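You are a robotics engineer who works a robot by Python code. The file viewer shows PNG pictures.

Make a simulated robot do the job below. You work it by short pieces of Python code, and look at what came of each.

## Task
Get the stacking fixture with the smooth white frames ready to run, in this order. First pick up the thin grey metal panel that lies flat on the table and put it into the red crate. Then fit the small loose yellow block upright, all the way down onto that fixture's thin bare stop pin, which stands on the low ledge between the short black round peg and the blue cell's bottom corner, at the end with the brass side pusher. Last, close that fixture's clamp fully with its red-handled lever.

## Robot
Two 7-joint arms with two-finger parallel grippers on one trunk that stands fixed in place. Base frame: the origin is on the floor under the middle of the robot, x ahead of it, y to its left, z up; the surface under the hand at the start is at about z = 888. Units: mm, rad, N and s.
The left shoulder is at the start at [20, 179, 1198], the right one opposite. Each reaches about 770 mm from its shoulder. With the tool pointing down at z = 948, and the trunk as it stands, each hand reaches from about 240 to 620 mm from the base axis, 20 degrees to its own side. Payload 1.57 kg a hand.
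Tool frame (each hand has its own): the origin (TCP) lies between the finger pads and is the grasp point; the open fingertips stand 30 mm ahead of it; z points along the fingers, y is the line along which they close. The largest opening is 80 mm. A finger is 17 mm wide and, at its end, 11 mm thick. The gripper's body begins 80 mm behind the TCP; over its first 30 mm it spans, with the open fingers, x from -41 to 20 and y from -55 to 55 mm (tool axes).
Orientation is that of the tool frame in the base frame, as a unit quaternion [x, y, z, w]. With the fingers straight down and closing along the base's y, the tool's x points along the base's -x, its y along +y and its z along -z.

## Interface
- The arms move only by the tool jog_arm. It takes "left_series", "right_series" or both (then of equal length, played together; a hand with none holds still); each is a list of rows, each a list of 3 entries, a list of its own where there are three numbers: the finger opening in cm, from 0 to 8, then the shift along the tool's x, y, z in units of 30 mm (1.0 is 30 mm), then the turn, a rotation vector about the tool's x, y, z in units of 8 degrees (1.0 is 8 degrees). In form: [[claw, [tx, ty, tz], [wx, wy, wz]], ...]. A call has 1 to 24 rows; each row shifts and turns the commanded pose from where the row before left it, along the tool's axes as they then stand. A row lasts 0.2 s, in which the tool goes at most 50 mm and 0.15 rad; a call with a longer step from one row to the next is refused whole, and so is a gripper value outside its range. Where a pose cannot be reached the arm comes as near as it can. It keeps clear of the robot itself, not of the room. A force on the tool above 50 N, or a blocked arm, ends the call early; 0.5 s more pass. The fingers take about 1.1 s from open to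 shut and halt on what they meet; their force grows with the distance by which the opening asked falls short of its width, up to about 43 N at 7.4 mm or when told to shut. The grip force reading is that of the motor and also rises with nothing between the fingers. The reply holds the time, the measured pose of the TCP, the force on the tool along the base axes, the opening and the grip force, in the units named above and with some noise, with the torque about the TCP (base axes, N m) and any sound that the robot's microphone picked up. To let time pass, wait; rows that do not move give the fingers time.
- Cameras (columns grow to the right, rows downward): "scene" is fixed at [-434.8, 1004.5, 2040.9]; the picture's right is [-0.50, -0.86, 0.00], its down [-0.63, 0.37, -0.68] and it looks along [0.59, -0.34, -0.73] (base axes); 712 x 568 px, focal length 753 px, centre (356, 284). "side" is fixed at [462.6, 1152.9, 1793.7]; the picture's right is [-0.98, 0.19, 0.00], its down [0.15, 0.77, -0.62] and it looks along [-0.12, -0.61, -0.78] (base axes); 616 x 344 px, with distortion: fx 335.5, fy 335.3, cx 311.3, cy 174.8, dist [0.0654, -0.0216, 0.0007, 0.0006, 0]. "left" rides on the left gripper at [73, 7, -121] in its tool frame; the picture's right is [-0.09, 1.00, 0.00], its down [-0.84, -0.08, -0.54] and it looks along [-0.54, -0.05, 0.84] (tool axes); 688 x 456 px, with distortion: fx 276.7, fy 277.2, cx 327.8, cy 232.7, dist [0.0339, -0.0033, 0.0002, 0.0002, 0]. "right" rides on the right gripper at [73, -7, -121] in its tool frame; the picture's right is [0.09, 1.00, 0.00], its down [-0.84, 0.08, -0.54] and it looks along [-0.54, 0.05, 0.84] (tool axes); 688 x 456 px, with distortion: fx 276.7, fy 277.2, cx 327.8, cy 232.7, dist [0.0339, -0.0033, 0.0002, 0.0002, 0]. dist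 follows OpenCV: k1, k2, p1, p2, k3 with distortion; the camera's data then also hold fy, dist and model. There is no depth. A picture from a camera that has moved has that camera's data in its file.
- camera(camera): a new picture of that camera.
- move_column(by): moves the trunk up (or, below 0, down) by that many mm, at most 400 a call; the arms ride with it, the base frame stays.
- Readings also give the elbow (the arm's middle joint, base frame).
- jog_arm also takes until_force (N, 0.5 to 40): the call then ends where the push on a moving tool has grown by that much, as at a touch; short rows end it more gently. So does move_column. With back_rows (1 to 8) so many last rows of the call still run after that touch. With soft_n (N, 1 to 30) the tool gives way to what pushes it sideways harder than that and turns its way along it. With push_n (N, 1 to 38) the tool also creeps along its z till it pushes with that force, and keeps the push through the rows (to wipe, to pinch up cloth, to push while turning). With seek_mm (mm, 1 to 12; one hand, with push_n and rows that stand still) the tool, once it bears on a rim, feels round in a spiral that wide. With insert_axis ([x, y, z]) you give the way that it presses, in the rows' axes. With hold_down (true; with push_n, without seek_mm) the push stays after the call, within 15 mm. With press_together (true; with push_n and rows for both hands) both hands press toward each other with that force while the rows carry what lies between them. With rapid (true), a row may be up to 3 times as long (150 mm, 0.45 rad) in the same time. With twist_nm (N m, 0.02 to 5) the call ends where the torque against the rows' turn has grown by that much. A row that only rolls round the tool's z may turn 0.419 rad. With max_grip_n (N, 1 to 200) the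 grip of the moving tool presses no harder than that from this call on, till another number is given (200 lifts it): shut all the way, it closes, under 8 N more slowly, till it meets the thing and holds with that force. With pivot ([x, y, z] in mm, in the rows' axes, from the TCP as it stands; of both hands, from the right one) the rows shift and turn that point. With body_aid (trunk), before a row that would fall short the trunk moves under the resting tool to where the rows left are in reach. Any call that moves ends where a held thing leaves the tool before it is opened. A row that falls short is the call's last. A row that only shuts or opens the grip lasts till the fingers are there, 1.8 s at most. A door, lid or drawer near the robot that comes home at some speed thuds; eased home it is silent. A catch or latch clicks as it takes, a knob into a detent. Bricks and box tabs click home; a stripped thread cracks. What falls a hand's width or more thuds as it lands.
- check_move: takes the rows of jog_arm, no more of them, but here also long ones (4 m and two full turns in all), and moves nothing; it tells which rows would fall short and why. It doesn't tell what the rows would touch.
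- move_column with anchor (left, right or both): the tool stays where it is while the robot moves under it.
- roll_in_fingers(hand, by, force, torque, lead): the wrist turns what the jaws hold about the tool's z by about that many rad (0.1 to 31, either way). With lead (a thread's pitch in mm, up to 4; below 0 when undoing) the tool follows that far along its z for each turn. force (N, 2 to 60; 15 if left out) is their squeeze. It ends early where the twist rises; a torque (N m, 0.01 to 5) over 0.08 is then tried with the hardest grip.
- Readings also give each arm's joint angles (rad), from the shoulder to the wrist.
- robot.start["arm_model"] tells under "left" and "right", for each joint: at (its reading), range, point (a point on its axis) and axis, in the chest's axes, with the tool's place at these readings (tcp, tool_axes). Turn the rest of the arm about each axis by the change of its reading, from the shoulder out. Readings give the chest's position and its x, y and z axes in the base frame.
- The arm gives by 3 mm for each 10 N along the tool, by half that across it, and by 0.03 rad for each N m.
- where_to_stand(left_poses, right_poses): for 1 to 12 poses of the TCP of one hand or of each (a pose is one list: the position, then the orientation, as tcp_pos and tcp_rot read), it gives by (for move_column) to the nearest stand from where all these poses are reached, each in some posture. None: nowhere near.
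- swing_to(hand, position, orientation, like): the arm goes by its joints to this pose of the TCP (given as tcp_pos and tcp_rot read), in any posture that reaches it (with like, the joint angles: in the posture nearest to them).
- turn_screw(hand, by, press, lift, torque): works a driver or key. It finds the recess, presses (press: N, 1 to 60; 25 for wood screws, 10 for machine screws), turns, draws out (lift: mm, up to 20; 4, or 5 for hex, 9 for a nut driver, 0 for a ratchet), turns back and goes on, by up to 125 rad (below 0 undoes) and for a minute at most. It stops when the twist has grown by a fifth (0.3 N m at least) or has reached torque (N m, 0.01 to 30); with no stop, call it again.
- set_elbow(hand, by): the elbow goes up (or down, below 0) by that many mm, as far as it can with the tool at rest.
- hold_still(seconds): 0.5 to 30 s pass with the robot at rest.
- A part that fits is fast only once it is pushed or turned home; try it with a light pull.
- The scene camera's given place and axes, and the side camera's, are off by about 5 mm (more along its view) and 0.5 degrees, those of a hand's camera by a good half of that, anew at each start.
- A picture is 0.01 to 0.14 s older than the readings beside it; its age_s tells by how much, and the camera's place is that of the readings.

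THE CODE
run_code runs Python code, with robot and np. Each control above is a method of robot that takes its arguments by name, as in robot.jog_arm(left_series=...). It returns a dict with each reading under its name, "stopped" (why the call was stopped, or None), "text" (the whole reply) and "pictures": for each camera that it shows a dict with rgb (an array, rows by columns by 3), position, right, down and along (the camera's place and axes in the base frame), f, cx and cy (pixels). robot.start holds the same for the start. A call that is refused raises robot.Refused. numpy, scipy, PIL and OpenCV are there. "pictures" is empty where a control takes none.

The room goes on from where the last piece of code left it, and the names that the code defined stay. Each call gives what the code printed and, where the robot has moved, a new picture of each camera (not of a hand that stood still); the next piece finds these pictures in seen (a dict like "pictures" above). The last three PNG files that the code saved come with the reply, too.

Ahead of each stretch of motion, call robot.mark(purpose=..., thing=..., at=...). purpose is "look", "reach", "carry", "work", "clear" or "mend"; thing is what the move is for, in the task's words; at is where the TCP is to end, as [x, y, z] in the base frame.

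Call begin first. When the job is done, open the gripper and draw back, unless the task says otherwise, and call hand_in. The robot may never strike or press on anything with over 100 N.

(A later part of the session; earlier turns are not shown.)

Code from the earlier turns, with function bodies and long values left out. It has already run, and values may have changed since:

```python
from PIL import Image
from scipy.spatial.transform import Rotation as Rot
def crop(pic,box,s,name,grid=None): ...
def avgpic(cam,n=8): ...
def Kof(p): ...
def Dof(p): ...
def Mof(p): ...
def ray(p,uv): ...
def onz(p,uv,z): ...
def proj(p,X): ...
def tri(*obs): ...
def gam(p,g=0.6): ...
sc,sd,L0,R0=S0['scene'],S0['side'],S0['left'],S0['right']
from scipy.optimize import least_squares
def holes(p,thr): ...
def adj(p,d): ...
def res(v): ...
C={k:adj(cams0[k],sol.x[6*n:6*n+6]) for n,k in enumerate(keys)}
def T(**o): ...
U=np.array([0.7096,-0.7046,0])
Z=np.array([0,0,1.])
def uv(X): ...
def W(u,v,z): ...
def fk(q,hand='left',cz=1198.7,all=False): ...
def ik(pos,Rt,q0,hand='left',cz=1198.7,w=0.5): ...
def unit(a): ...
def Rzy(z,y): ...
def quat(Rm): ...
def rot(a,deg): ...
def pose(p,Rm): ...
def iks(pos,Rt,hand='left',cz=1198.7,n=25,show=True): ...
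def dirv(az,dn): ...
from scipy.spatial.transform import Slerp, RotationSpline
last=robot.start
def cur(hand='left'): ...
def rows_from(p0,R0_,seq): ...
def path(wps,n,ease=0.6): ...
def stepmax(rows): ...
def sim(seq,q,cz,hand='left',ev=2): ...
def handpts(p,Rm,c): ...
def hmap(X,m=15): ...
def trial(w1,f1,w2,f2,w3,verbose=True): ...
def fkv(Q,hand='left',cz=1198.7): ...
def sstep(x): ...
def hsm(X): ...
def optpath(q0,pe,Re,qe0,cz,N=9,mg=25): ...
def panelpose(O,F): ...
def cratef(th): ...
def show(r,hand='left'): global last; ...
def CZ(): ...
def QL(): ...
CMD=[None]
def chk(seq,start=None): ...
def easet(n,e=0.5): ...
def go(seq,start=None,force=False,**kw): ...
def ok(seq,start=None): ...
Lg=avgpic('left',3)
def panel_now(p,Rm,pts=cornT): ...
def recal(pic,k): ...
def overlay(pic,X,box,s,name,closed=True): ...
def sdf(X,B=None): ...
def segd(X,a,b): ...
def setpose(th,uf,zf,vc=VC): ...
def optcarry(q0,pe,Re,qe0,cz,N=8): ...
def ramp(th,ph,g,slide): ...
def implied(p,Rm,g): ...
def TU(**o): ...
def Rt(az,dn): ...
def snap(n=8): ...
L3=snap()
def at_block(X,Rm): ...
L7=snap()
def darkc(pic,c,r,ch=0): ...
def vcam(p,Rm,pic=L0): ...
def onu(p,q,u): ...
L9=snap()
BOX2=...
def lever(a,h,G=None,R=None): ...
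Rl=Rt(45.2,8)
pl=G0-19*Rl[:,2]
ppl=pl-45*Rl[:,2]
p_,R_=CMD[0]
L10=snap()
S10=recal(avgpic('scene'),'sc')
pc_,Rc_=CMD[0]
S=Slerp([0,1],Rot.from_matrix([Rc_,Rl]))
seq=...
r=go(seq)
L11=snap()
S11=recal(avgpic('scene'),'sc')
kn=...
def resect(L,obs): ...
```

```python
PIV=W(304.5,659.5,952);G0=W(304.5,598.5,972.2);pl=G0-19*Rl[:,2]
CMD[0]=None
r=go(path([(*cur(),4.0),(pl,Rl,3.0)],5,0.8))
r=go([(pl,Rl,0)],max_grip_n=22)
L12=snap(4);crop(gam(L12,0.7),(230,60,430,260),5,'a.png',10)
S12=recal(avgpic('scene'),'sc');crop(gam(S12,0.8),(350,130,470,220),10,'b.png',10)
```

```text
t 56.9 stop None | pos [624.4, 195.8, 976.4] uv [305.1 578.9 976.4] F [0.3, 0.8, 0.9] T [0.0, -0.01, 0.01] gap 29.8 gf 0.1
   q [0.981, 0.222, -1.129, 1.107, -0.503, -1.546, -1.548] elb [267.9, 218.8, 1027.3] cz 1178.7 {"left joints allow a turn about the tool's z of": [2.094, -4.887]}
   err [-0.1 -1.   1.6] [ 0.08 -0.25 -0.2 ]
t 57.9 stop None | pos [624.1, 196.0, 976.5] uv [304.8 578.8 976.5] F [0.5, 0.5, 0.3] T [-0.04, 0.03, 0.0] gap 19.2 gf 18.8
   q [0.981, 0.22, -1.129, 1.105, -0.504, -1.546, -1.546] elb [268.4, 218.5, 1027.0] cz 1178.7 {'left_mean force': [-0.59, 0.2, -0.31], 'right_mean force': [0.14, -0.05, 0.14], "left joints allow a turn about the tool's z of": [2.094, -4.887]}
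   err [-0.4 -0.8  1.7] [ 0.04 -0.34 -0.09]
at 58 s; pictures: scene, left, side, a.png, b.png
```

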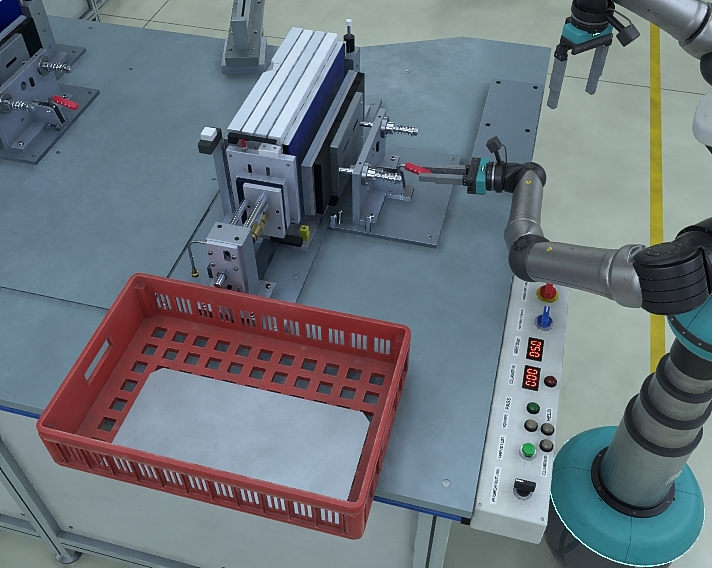

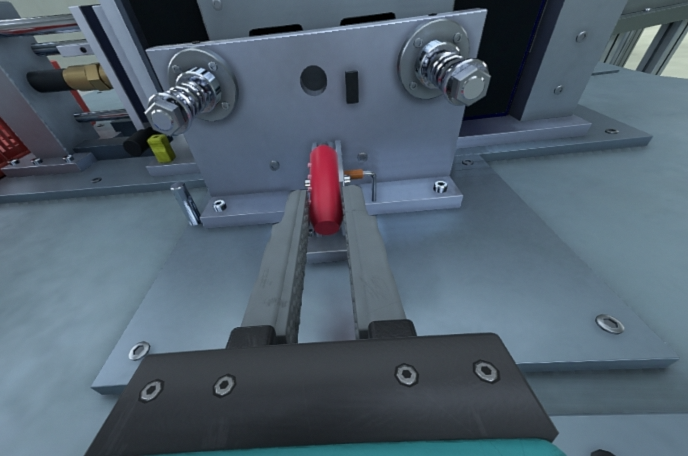

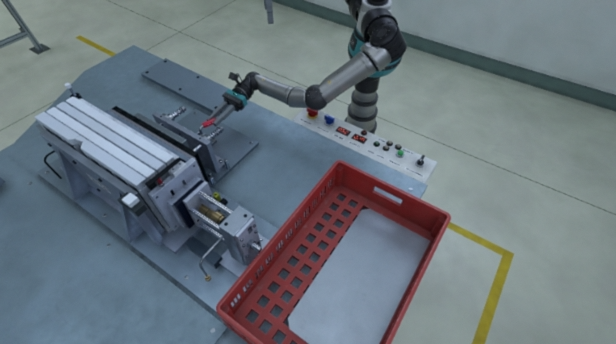

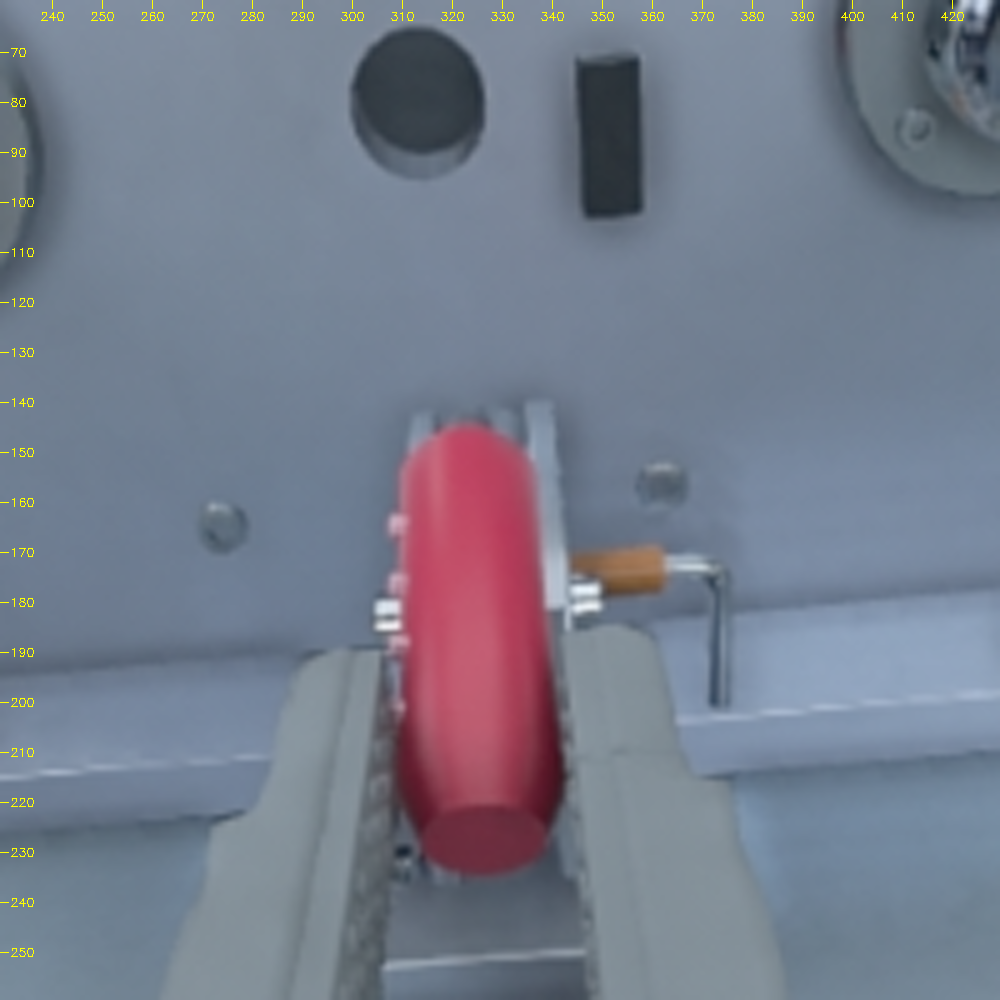

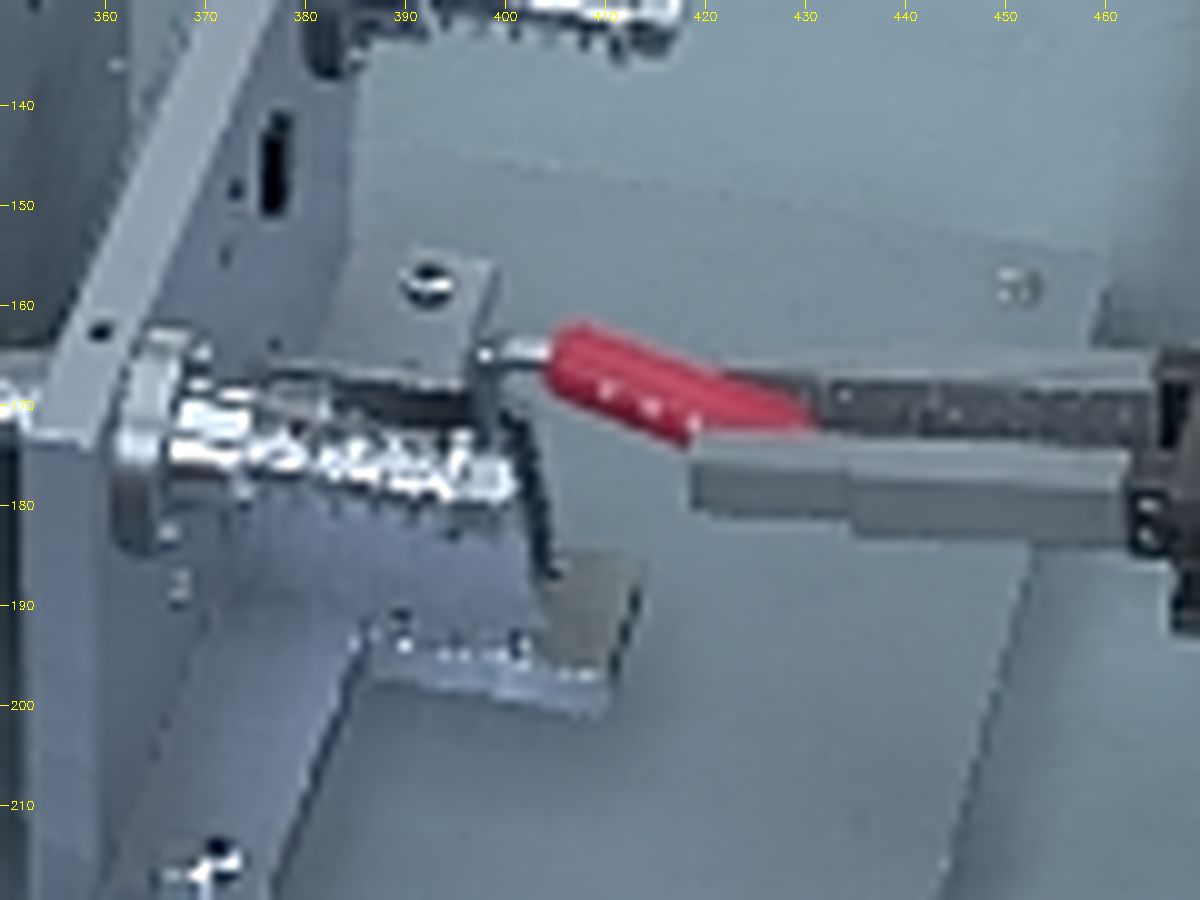

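```python
pH,RH=cur();GH=pH+19*RH[:,2];CMD[0]=None
def lever(a,h):
    g=PIV+rot(U,-a)@(GH-PIV);Rm=rot(U,-h)@RH;return g-19*Rm[:,2],Rm
def hof(a): return 24*np.sin(min(a,80)/80*np.pi/2)
def lstate():
    p_,R_=cur();g=uv(p_+19*R_[:,2]-PIV);g0=uv(GH-PIV);a=np.degrees(np.arctan2(g[2],-g[1])-np.arctan2(g0[2],-g0[1]))
    F=uv(last.get('left_mean force',last['left_contact_force']));er=unit([0,g[1],g[2]]);et=np.array([0,er[2],-er[1]])
    print('angle %.1f r %.1f Fu %.1f Fr %.1f Ft %.1f Tu %.2f'%(a,np.hypot(g[1],g[2]),F[0],F@er,F@et,np.array(last['left_wrist_torque'])@U));return a
def lpics():
    global LL,SS
    LL=snap(4);crop(gam(LL,0.7),(130,0,530,280),3,'a.png',20)
    SS=recal(avgpic('scene'),'sc');crop(gam(SS,0.8),(280,110,450,250),7,'b.png',10)
robot.mark(purpose='work',thing='red-handled lever of the clamp',at=lever(90,24)[0].tolist())
r=go([(*lever(a,hof(a)),0) for a in (2,5,9,13,17,21,25,29,33,37,40)],until_force=15)
lstate();lpics()
```

```text
t 60.5 stop None | pos [644.2, 216.2, 1016.8] uv [ 304.8  607.3 1016.8] F [-5.7, -1.7, 1.3] T [0.03, 0.19, 0.01] gap 19.2 gf 18.7
   q [1.11, 0.237, -0.935, 1.112, -0.194, -1.552, -1.812] elb [288.0, 227.1, 1067.7] cz 1178.6 {"left joints allow a turn about the tool's z of": [1.745, -5.236]}
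   err [-1.1 -1.2  0.3] [0.11 0.23 0.23]
angle 38.9 r 66.7 Fu -2.8 Fr 3.8 Ft -3.8 Tu -0.11
at 61 s; pictures: scene, left, side, a.png, b.png
```

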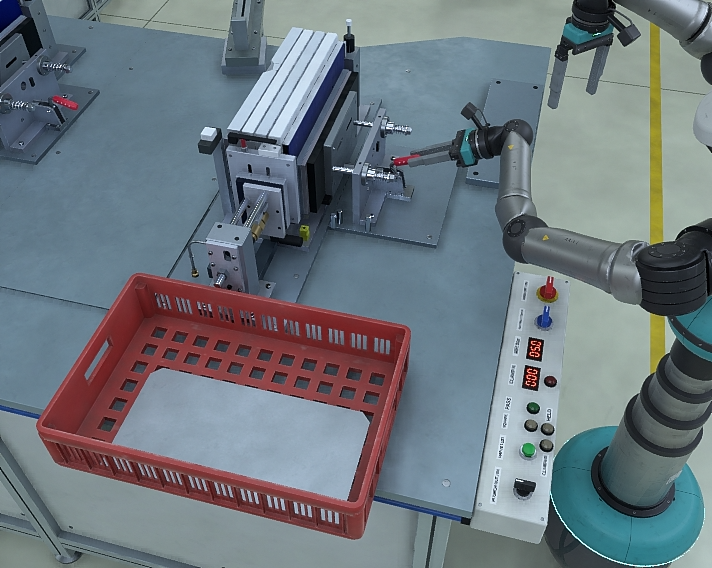

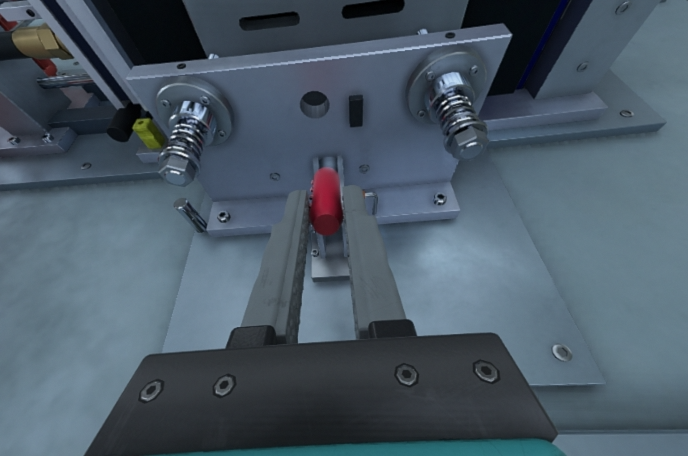

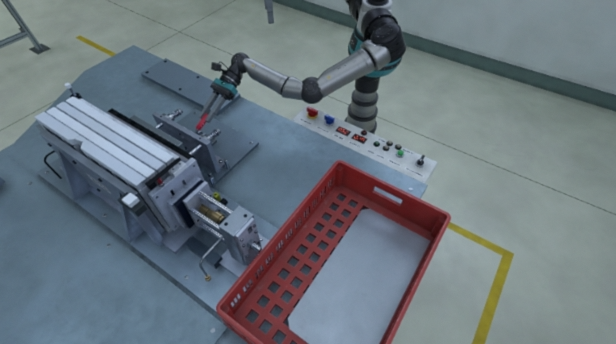

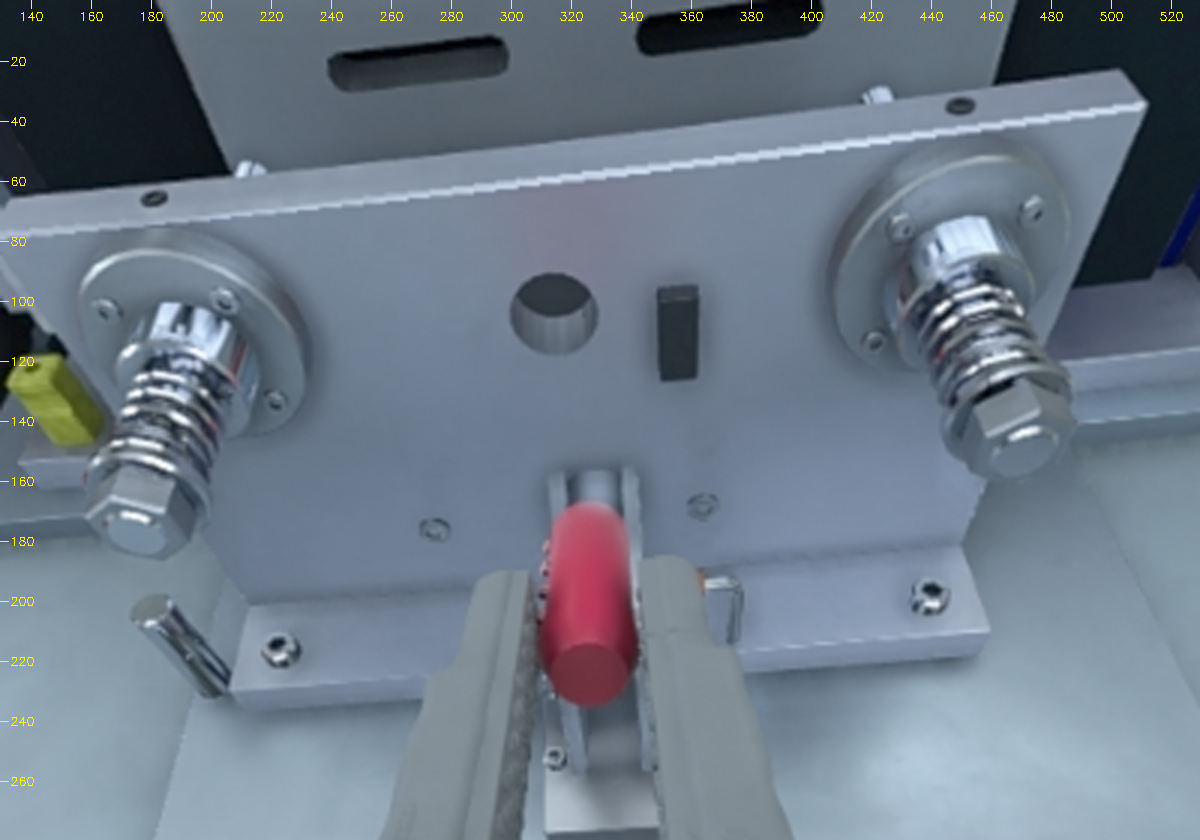

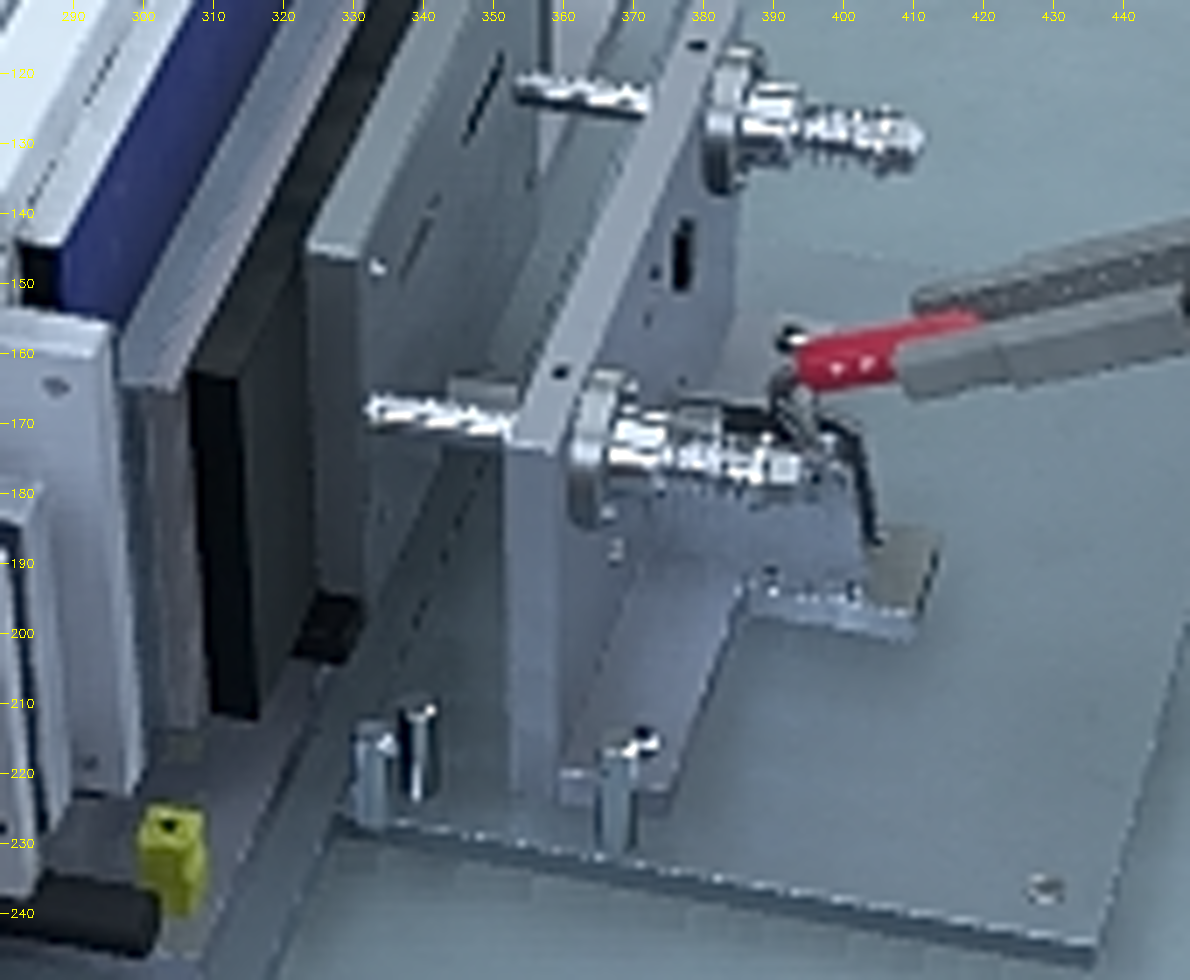

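```python
def lever2(a):
    p_,R_=lever(a,hof(a));k=min((a-40)/25,1.5);g=p_+19*R_[:,2]-PIV;g-=U*(g@U)
    return p_+k*(-0.5*U+0.7*unit(g)),R_
r=go([(*lever2(a),0) for a in list(np.arange(43,68,4))+list(np.arange(70,101,2.5))],until_force=12)
lstate();lpics();print(r['text'][-400:])
```

```text
t 63.9 stop stopped in row 14 (left hand): the force on the tool changed by as much as was asked; the commanded pose now lies on the row's line, as far along as the tool got | pos [674.1, 246.6, 1033.0] uv [ 304.6  650.  1033. ] F [-4.1, -1.9, 1.3] T [-0.05, 0.06, 0.01] gap 19.2 gf 18.6
   q [1.234, 0.208, -0.857, 0.864, -0.065, -1.414, -1.932] elb [298.2, 218.5, 1100.1] cz 1178.5 {"left joints allow a turn about the tool's z of": [1.222, -5.411], 'stopped in row 14 (left hand)': "the force on the tool changed by as much as was asked; the commanded pose now lies on the row's line, as far along as the tool got"}
   err [-18.1 -19.   13. ] [ 0.11 -0.15 -0.21]
angle 75.8 r 71.4 Fu -1.6 Fr 0.9 Ft -4.3 Tu -0.08
27.6, -95.9, 1367.1]
left joints allow a turn about the tool's z of: [1.222, -5.411]
trunk travel left (down, up): [-232.0, 338.0]
chest position: [-0.3, -1.1, 1178.5]
chest axes: [[1.0, 0.0, 0.0005], [0.0, 1.0, 0.0], [-0.0005, 0.0, 1.0]]
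stopped in row 14 (left hand): the force on the tool changed by as much as was asked; the commanded pose now lies on the row's line, as far along as the tool got
at 64 s; pictures: scene, left, side, a.png, b.png
```

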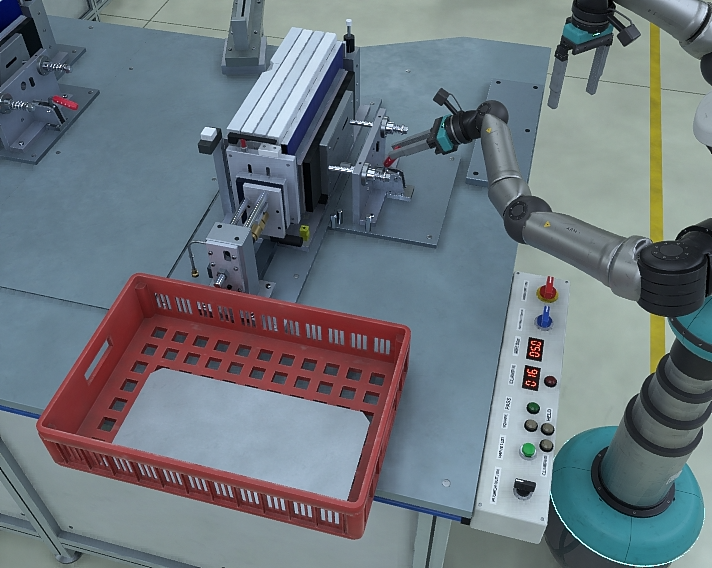

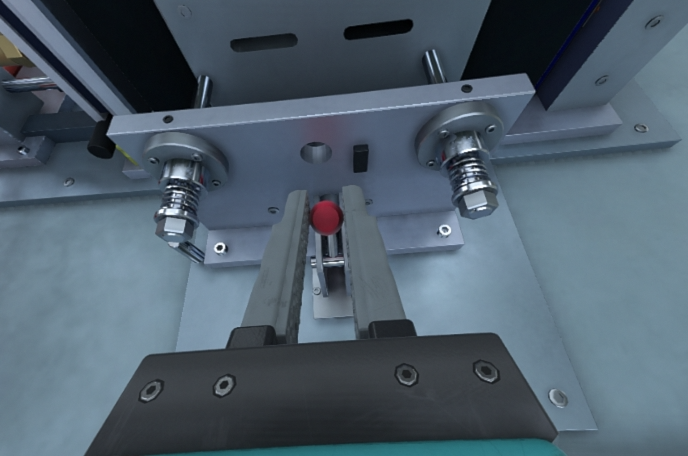

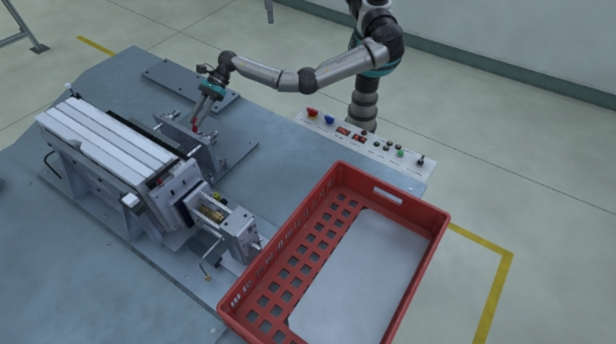

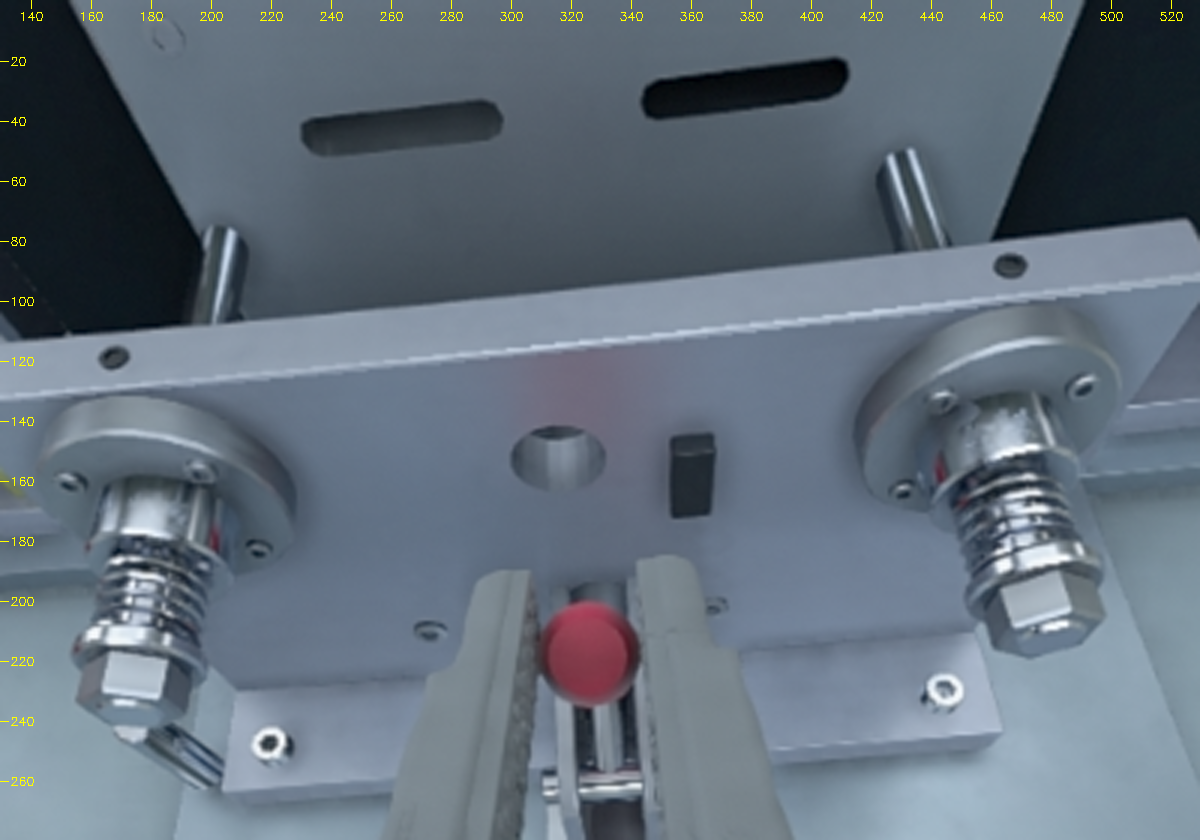

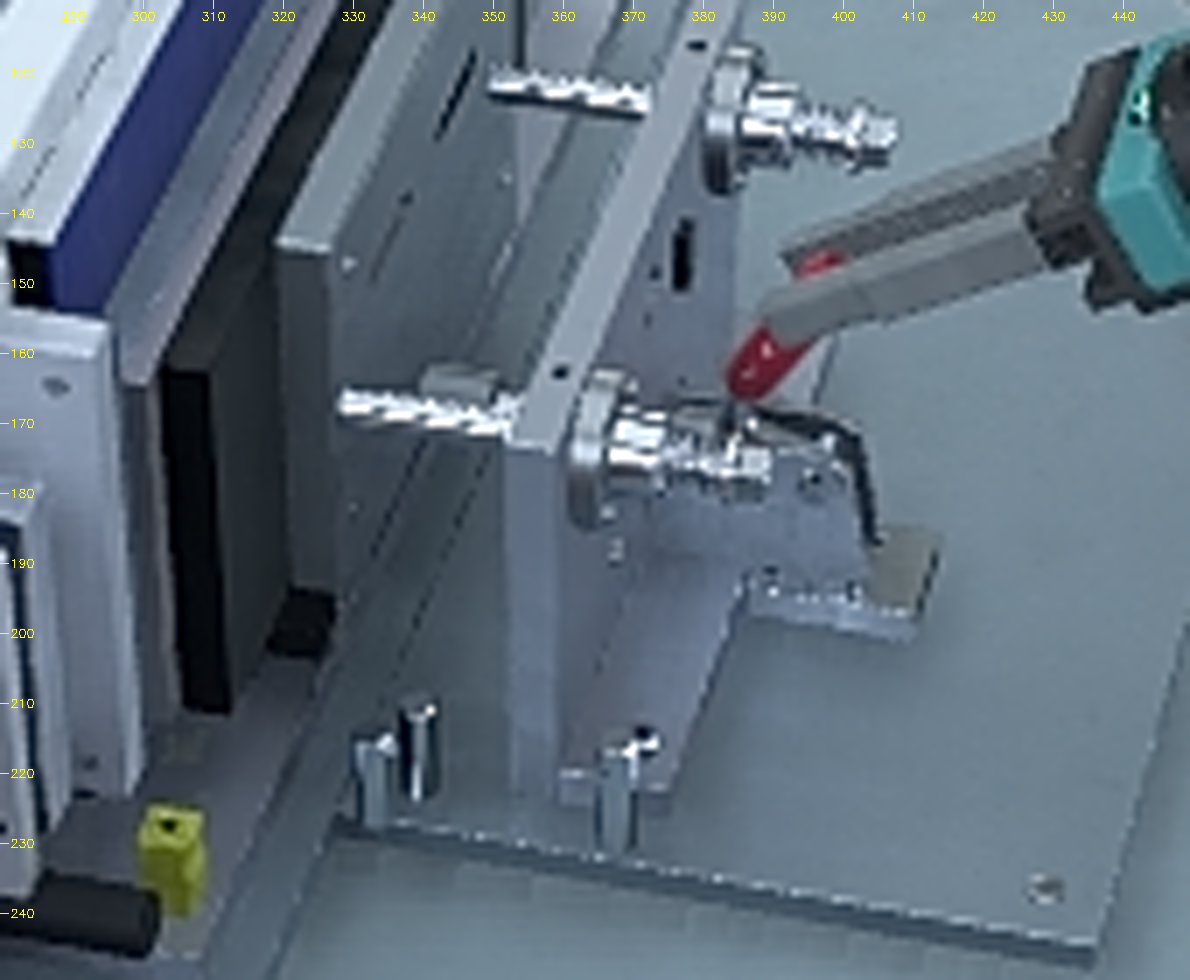

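```python
obs=[((404.5,164.7),(430.3,174.2)),((393.3,162.3),(419.5,157)),((385.7,165.5),(397.5,147))]
Ps=np.array([[uv(onu(SS,q,304.5))[1:] for q in o] for o in obs]);print(Ps)
print([ (np.degrees(np.arctan2(*(p[1]-p[0])[::-1]*[1,-1])).round(1),np.linalg.norm(p[1]-p[0]).round(1)) for p in Ps])
def f(x):
    out=[]
    for k in (1,2):
        a=-x[1+k];Rr=np.array([[np.cos(a),-np.sin(a)],[np.sin(a),np.cos(a)]]);out+=list(((Ps[0]-x[:2])@Rr.T+x[:2]-Ps[k]).ravel())
    return out
s=least_squares(f,[660,952,.7,1.3]);print(s.x[:2],np.degrees(s.x[2:]),s.fun)
p_,R_=cur();print(uv(p_+19*R_[:,2]))
c=crop(gam(SS,0.8),(490,325,570,470),7,'a.png');Image.fromarray(np.ascontiguousarray(np.rot90(c,-1))).save('a.png')
crop(gam(LL,0.6),(270,170,390,320),7,'b.png',10)
crop(gam(SS,0.7),(365,130,425,190),16,'c.png',5)
```

```text
[[[ 642.807  984.826]
  [ 583.086  969.934]]

 [[ 668.546  986.48 ]
  [ 610.345 1012.634]]

 [[ 685.682  974.026]
  [ 660.663 1030.233]]]
[(np.float64(-14.0), np.float64(61.6)), (np.float64(24.2), np.float64(63.8)), (np.float64(66.0), np.float64(61.5))]
[657.909 952.767] [39.336 78.886] [-1.996  0.655  0.575  0.838  0.773 -0.261 -0.332 -0.738]
[ 304.693  666.151 1023.061]
at 64 s; pictures: a.png, b.png, c.png
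```

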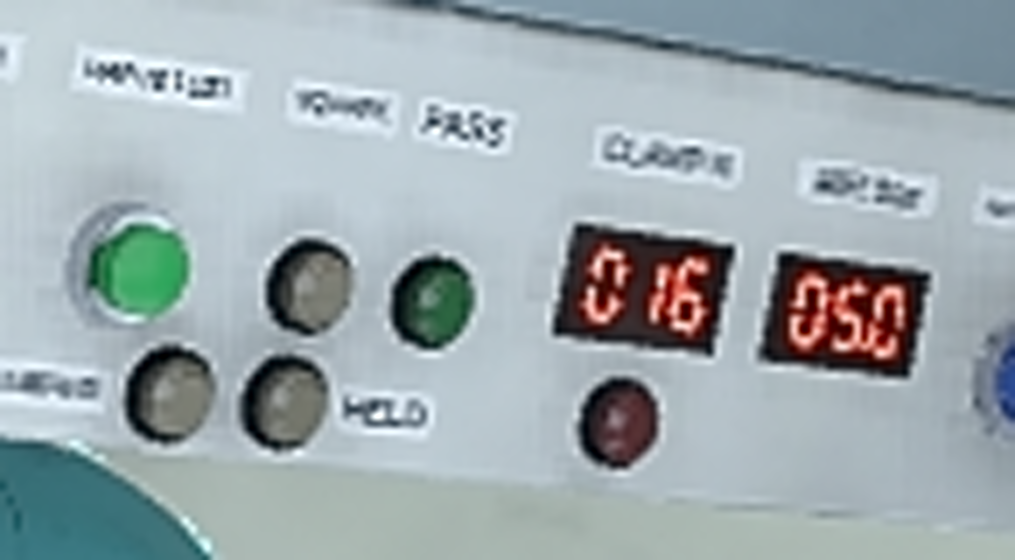

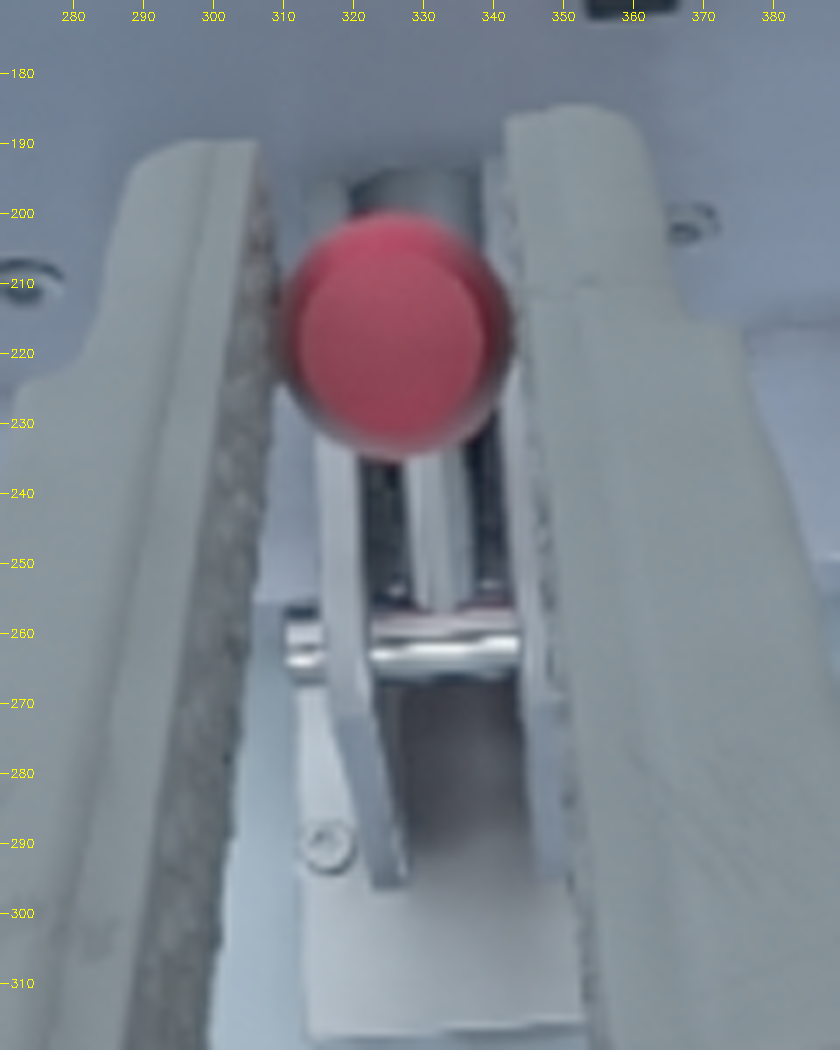

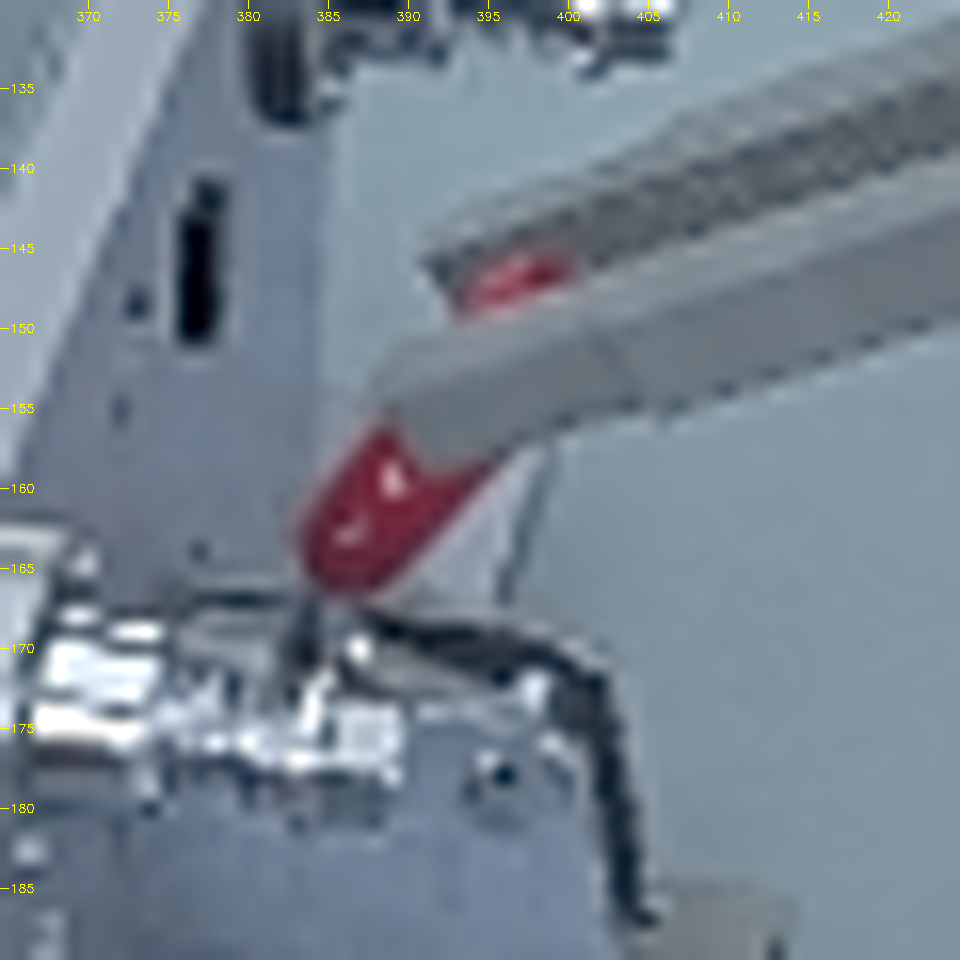

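```python
PIV=W(304.5,658.5,952.5)
pJ,RJ=cur();CMD[0]=None;LLa=LL;SSa=SS
def about(a): return PIV+rot(U,-a)@(pJ-PIV),rot(U,-a)@RJ
r=go([(*about(a),0) for a in (0.6,1.5,2.5,3.5,4.3,5,5,5)],until_force=26,max_grip_n=200)
lstate();lpics()
c=crop(gam(SS,0.8),(490,325,570,470),7,'c.png');Image.fromarray(np.ascontiguousarray(np.rot90(c,-1))).save('c.png')
```

```text
t 65.6 stop None | pos [675.5, 247.9, 1033.4] uv [ 304.7  651.9 1033.4] F [-19.9, -6.7, 0.9] T [0.07, 0.12, 0.03] gap 19.1 gf 42.9
   q [1.286, 0.175, -0.817, 0.754, 0.005, -1.401, -1.993] elb [305.4, 211.0, 1115.0] cz 1179.0 {'left_mean force': [-18.6, -6.65, 0.83], 'right_mean force': [-0.27, 0.01, 0.2], "left joints allow a turn about the tool's z of": [1.222, -5.411]}
   err [-3.6 -3.7 -0. ] [-0.03  0.15  0.16]
angle 77.6 r 70.1 Fu -8.5 Fr -1.4 Ft -17.8 Tu -0.03
at 66 s; pictures: scene, left, side, a.png, b.png, c.png
```

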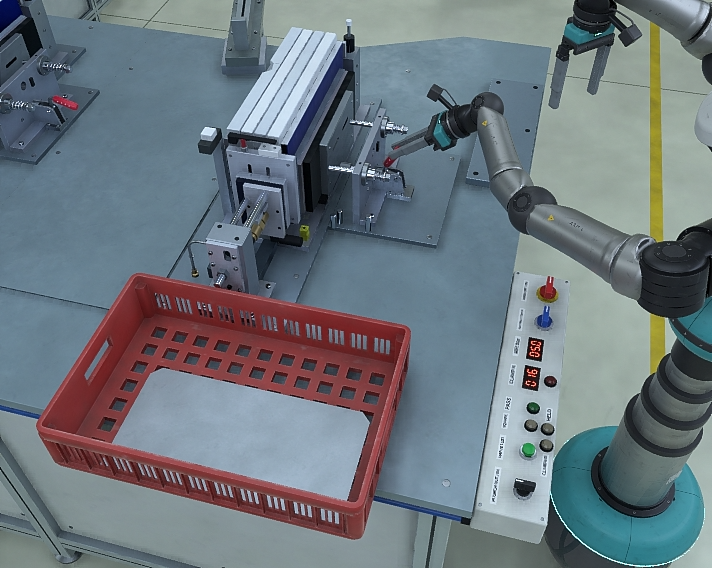

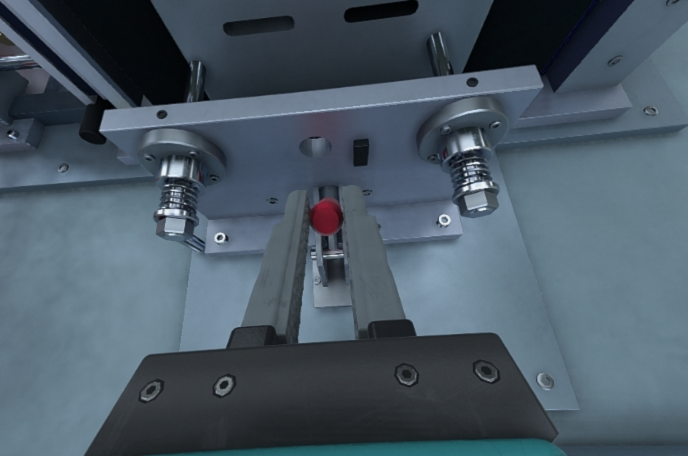

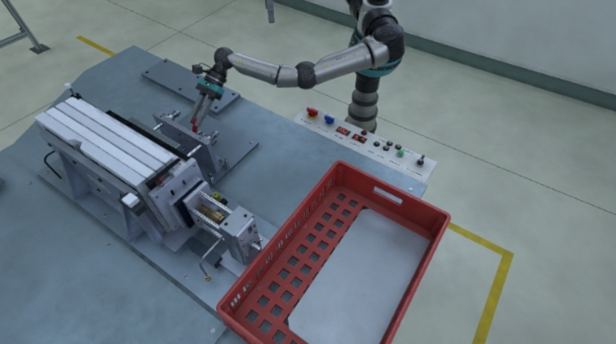

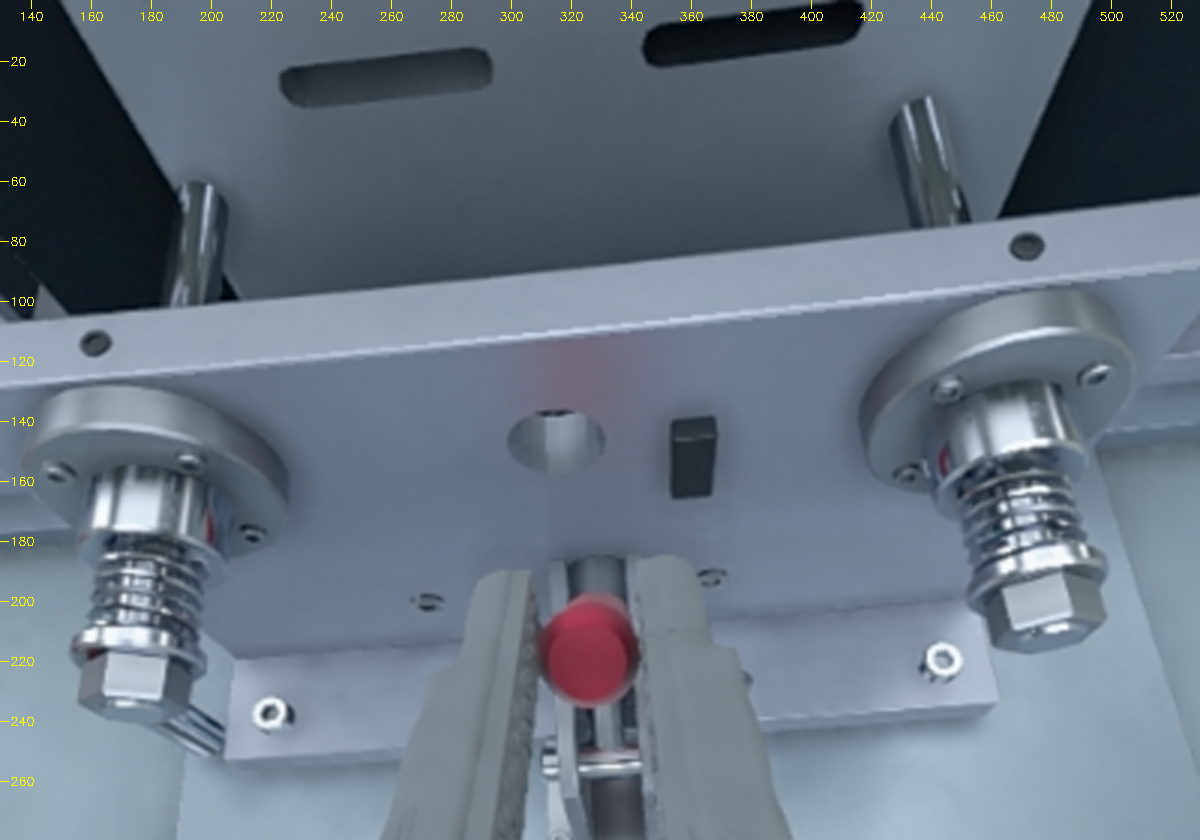

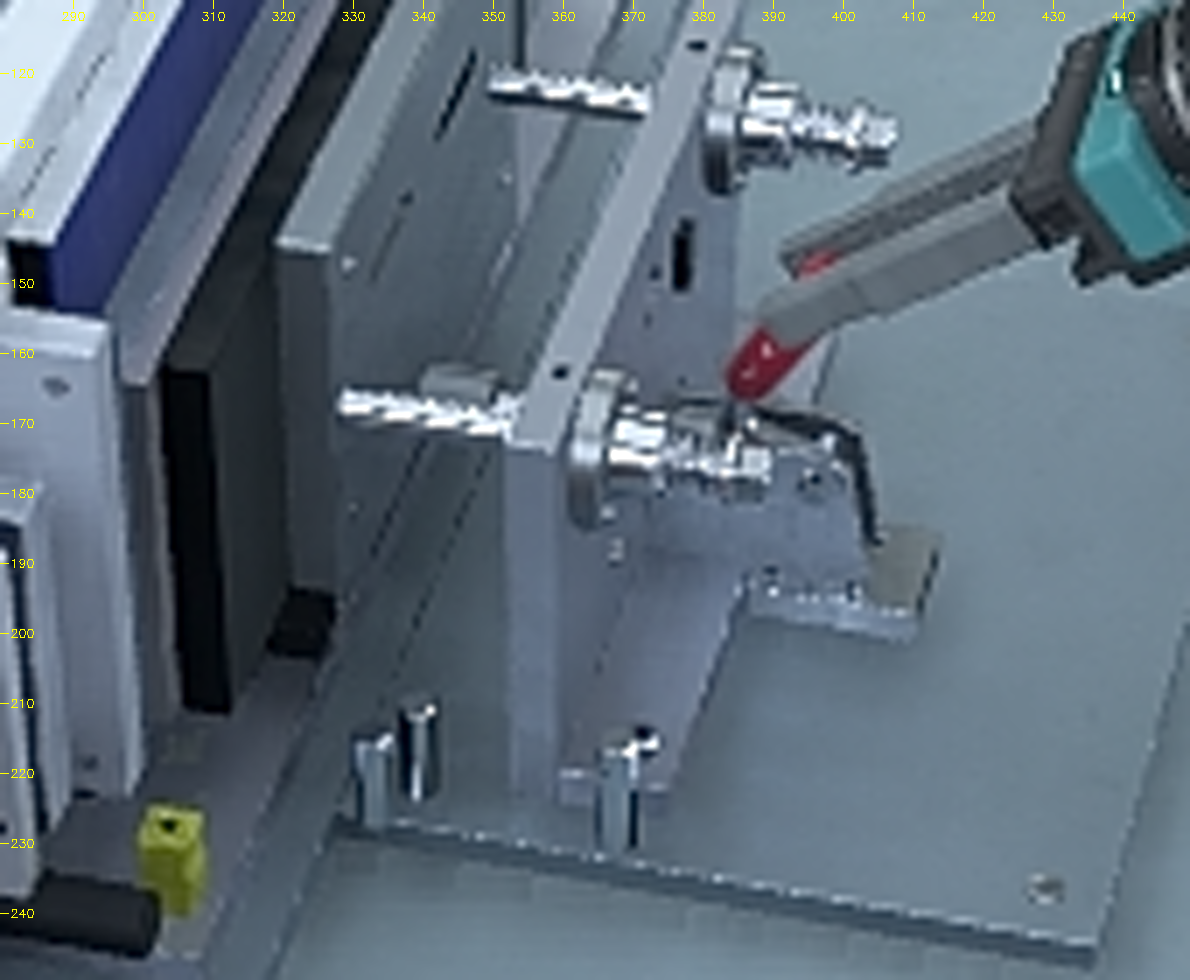

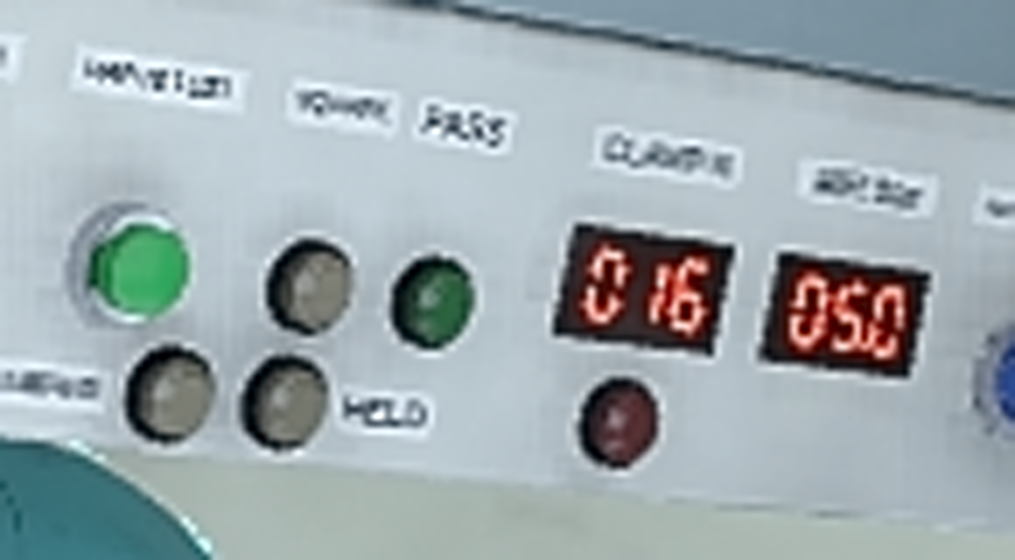

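```python
def shift(a,b,box):
    x0,y0,x1,y1=box;A=a['fl'].mean(2);B=b['fl'].mean(2);gy,gx=np.gradient((A+B)/2);sl=np.s_[y0:y1,x0:x1]
    M=np.c_[gx[sl].ravel(),gy[sl].ravel(),A[sl].ravel(),np.ones(A[sl].size)];return -np.linalg.lstsq(M,(B-A)[sl].ravel(),rcond=None)[0][:2]
print('plate',shift(SSa,SS,(300,140,330,200)),'handle',shift(SSa,SS,(381,159,392,168)),'wall',shift(SSa,SS,(350,175,362,220)))
Sx=avgpic('scene',24)
c=crop(gam(Sx,0.9),(495,395,565,485),12,'a.png');Image.fromarray(np.ascontiguousarray(np.rot90(c,-1))).save('a.png')
for q in ((545,444),(547,428),(531,425)):print(sc['fl'][q[1]-1:q[1]+2,q[0]-2:q[0]+3].mean((0,1)),Sx['fl'][q[1]-1:q[1]+2,q[0]-2:q[0]+3].mean((0,1)))
Rx=avgpic('right');crop(gam(Rx,0.8),(300,0,688,400),3,'b.png')
```

```text
plate [-0.004  0.001] handle [-0.011  0.006] wall [0.003 0.011]
[90.583 93.392 86.033] [102.475 105.569  97.033]
[64.658 71.733 73.475] [ 99.9   102.897  94.942]
[103.658 116.967 124.608] [107.581 110.158 103.175]
at 66 s; pictures: a.png, b.png
```

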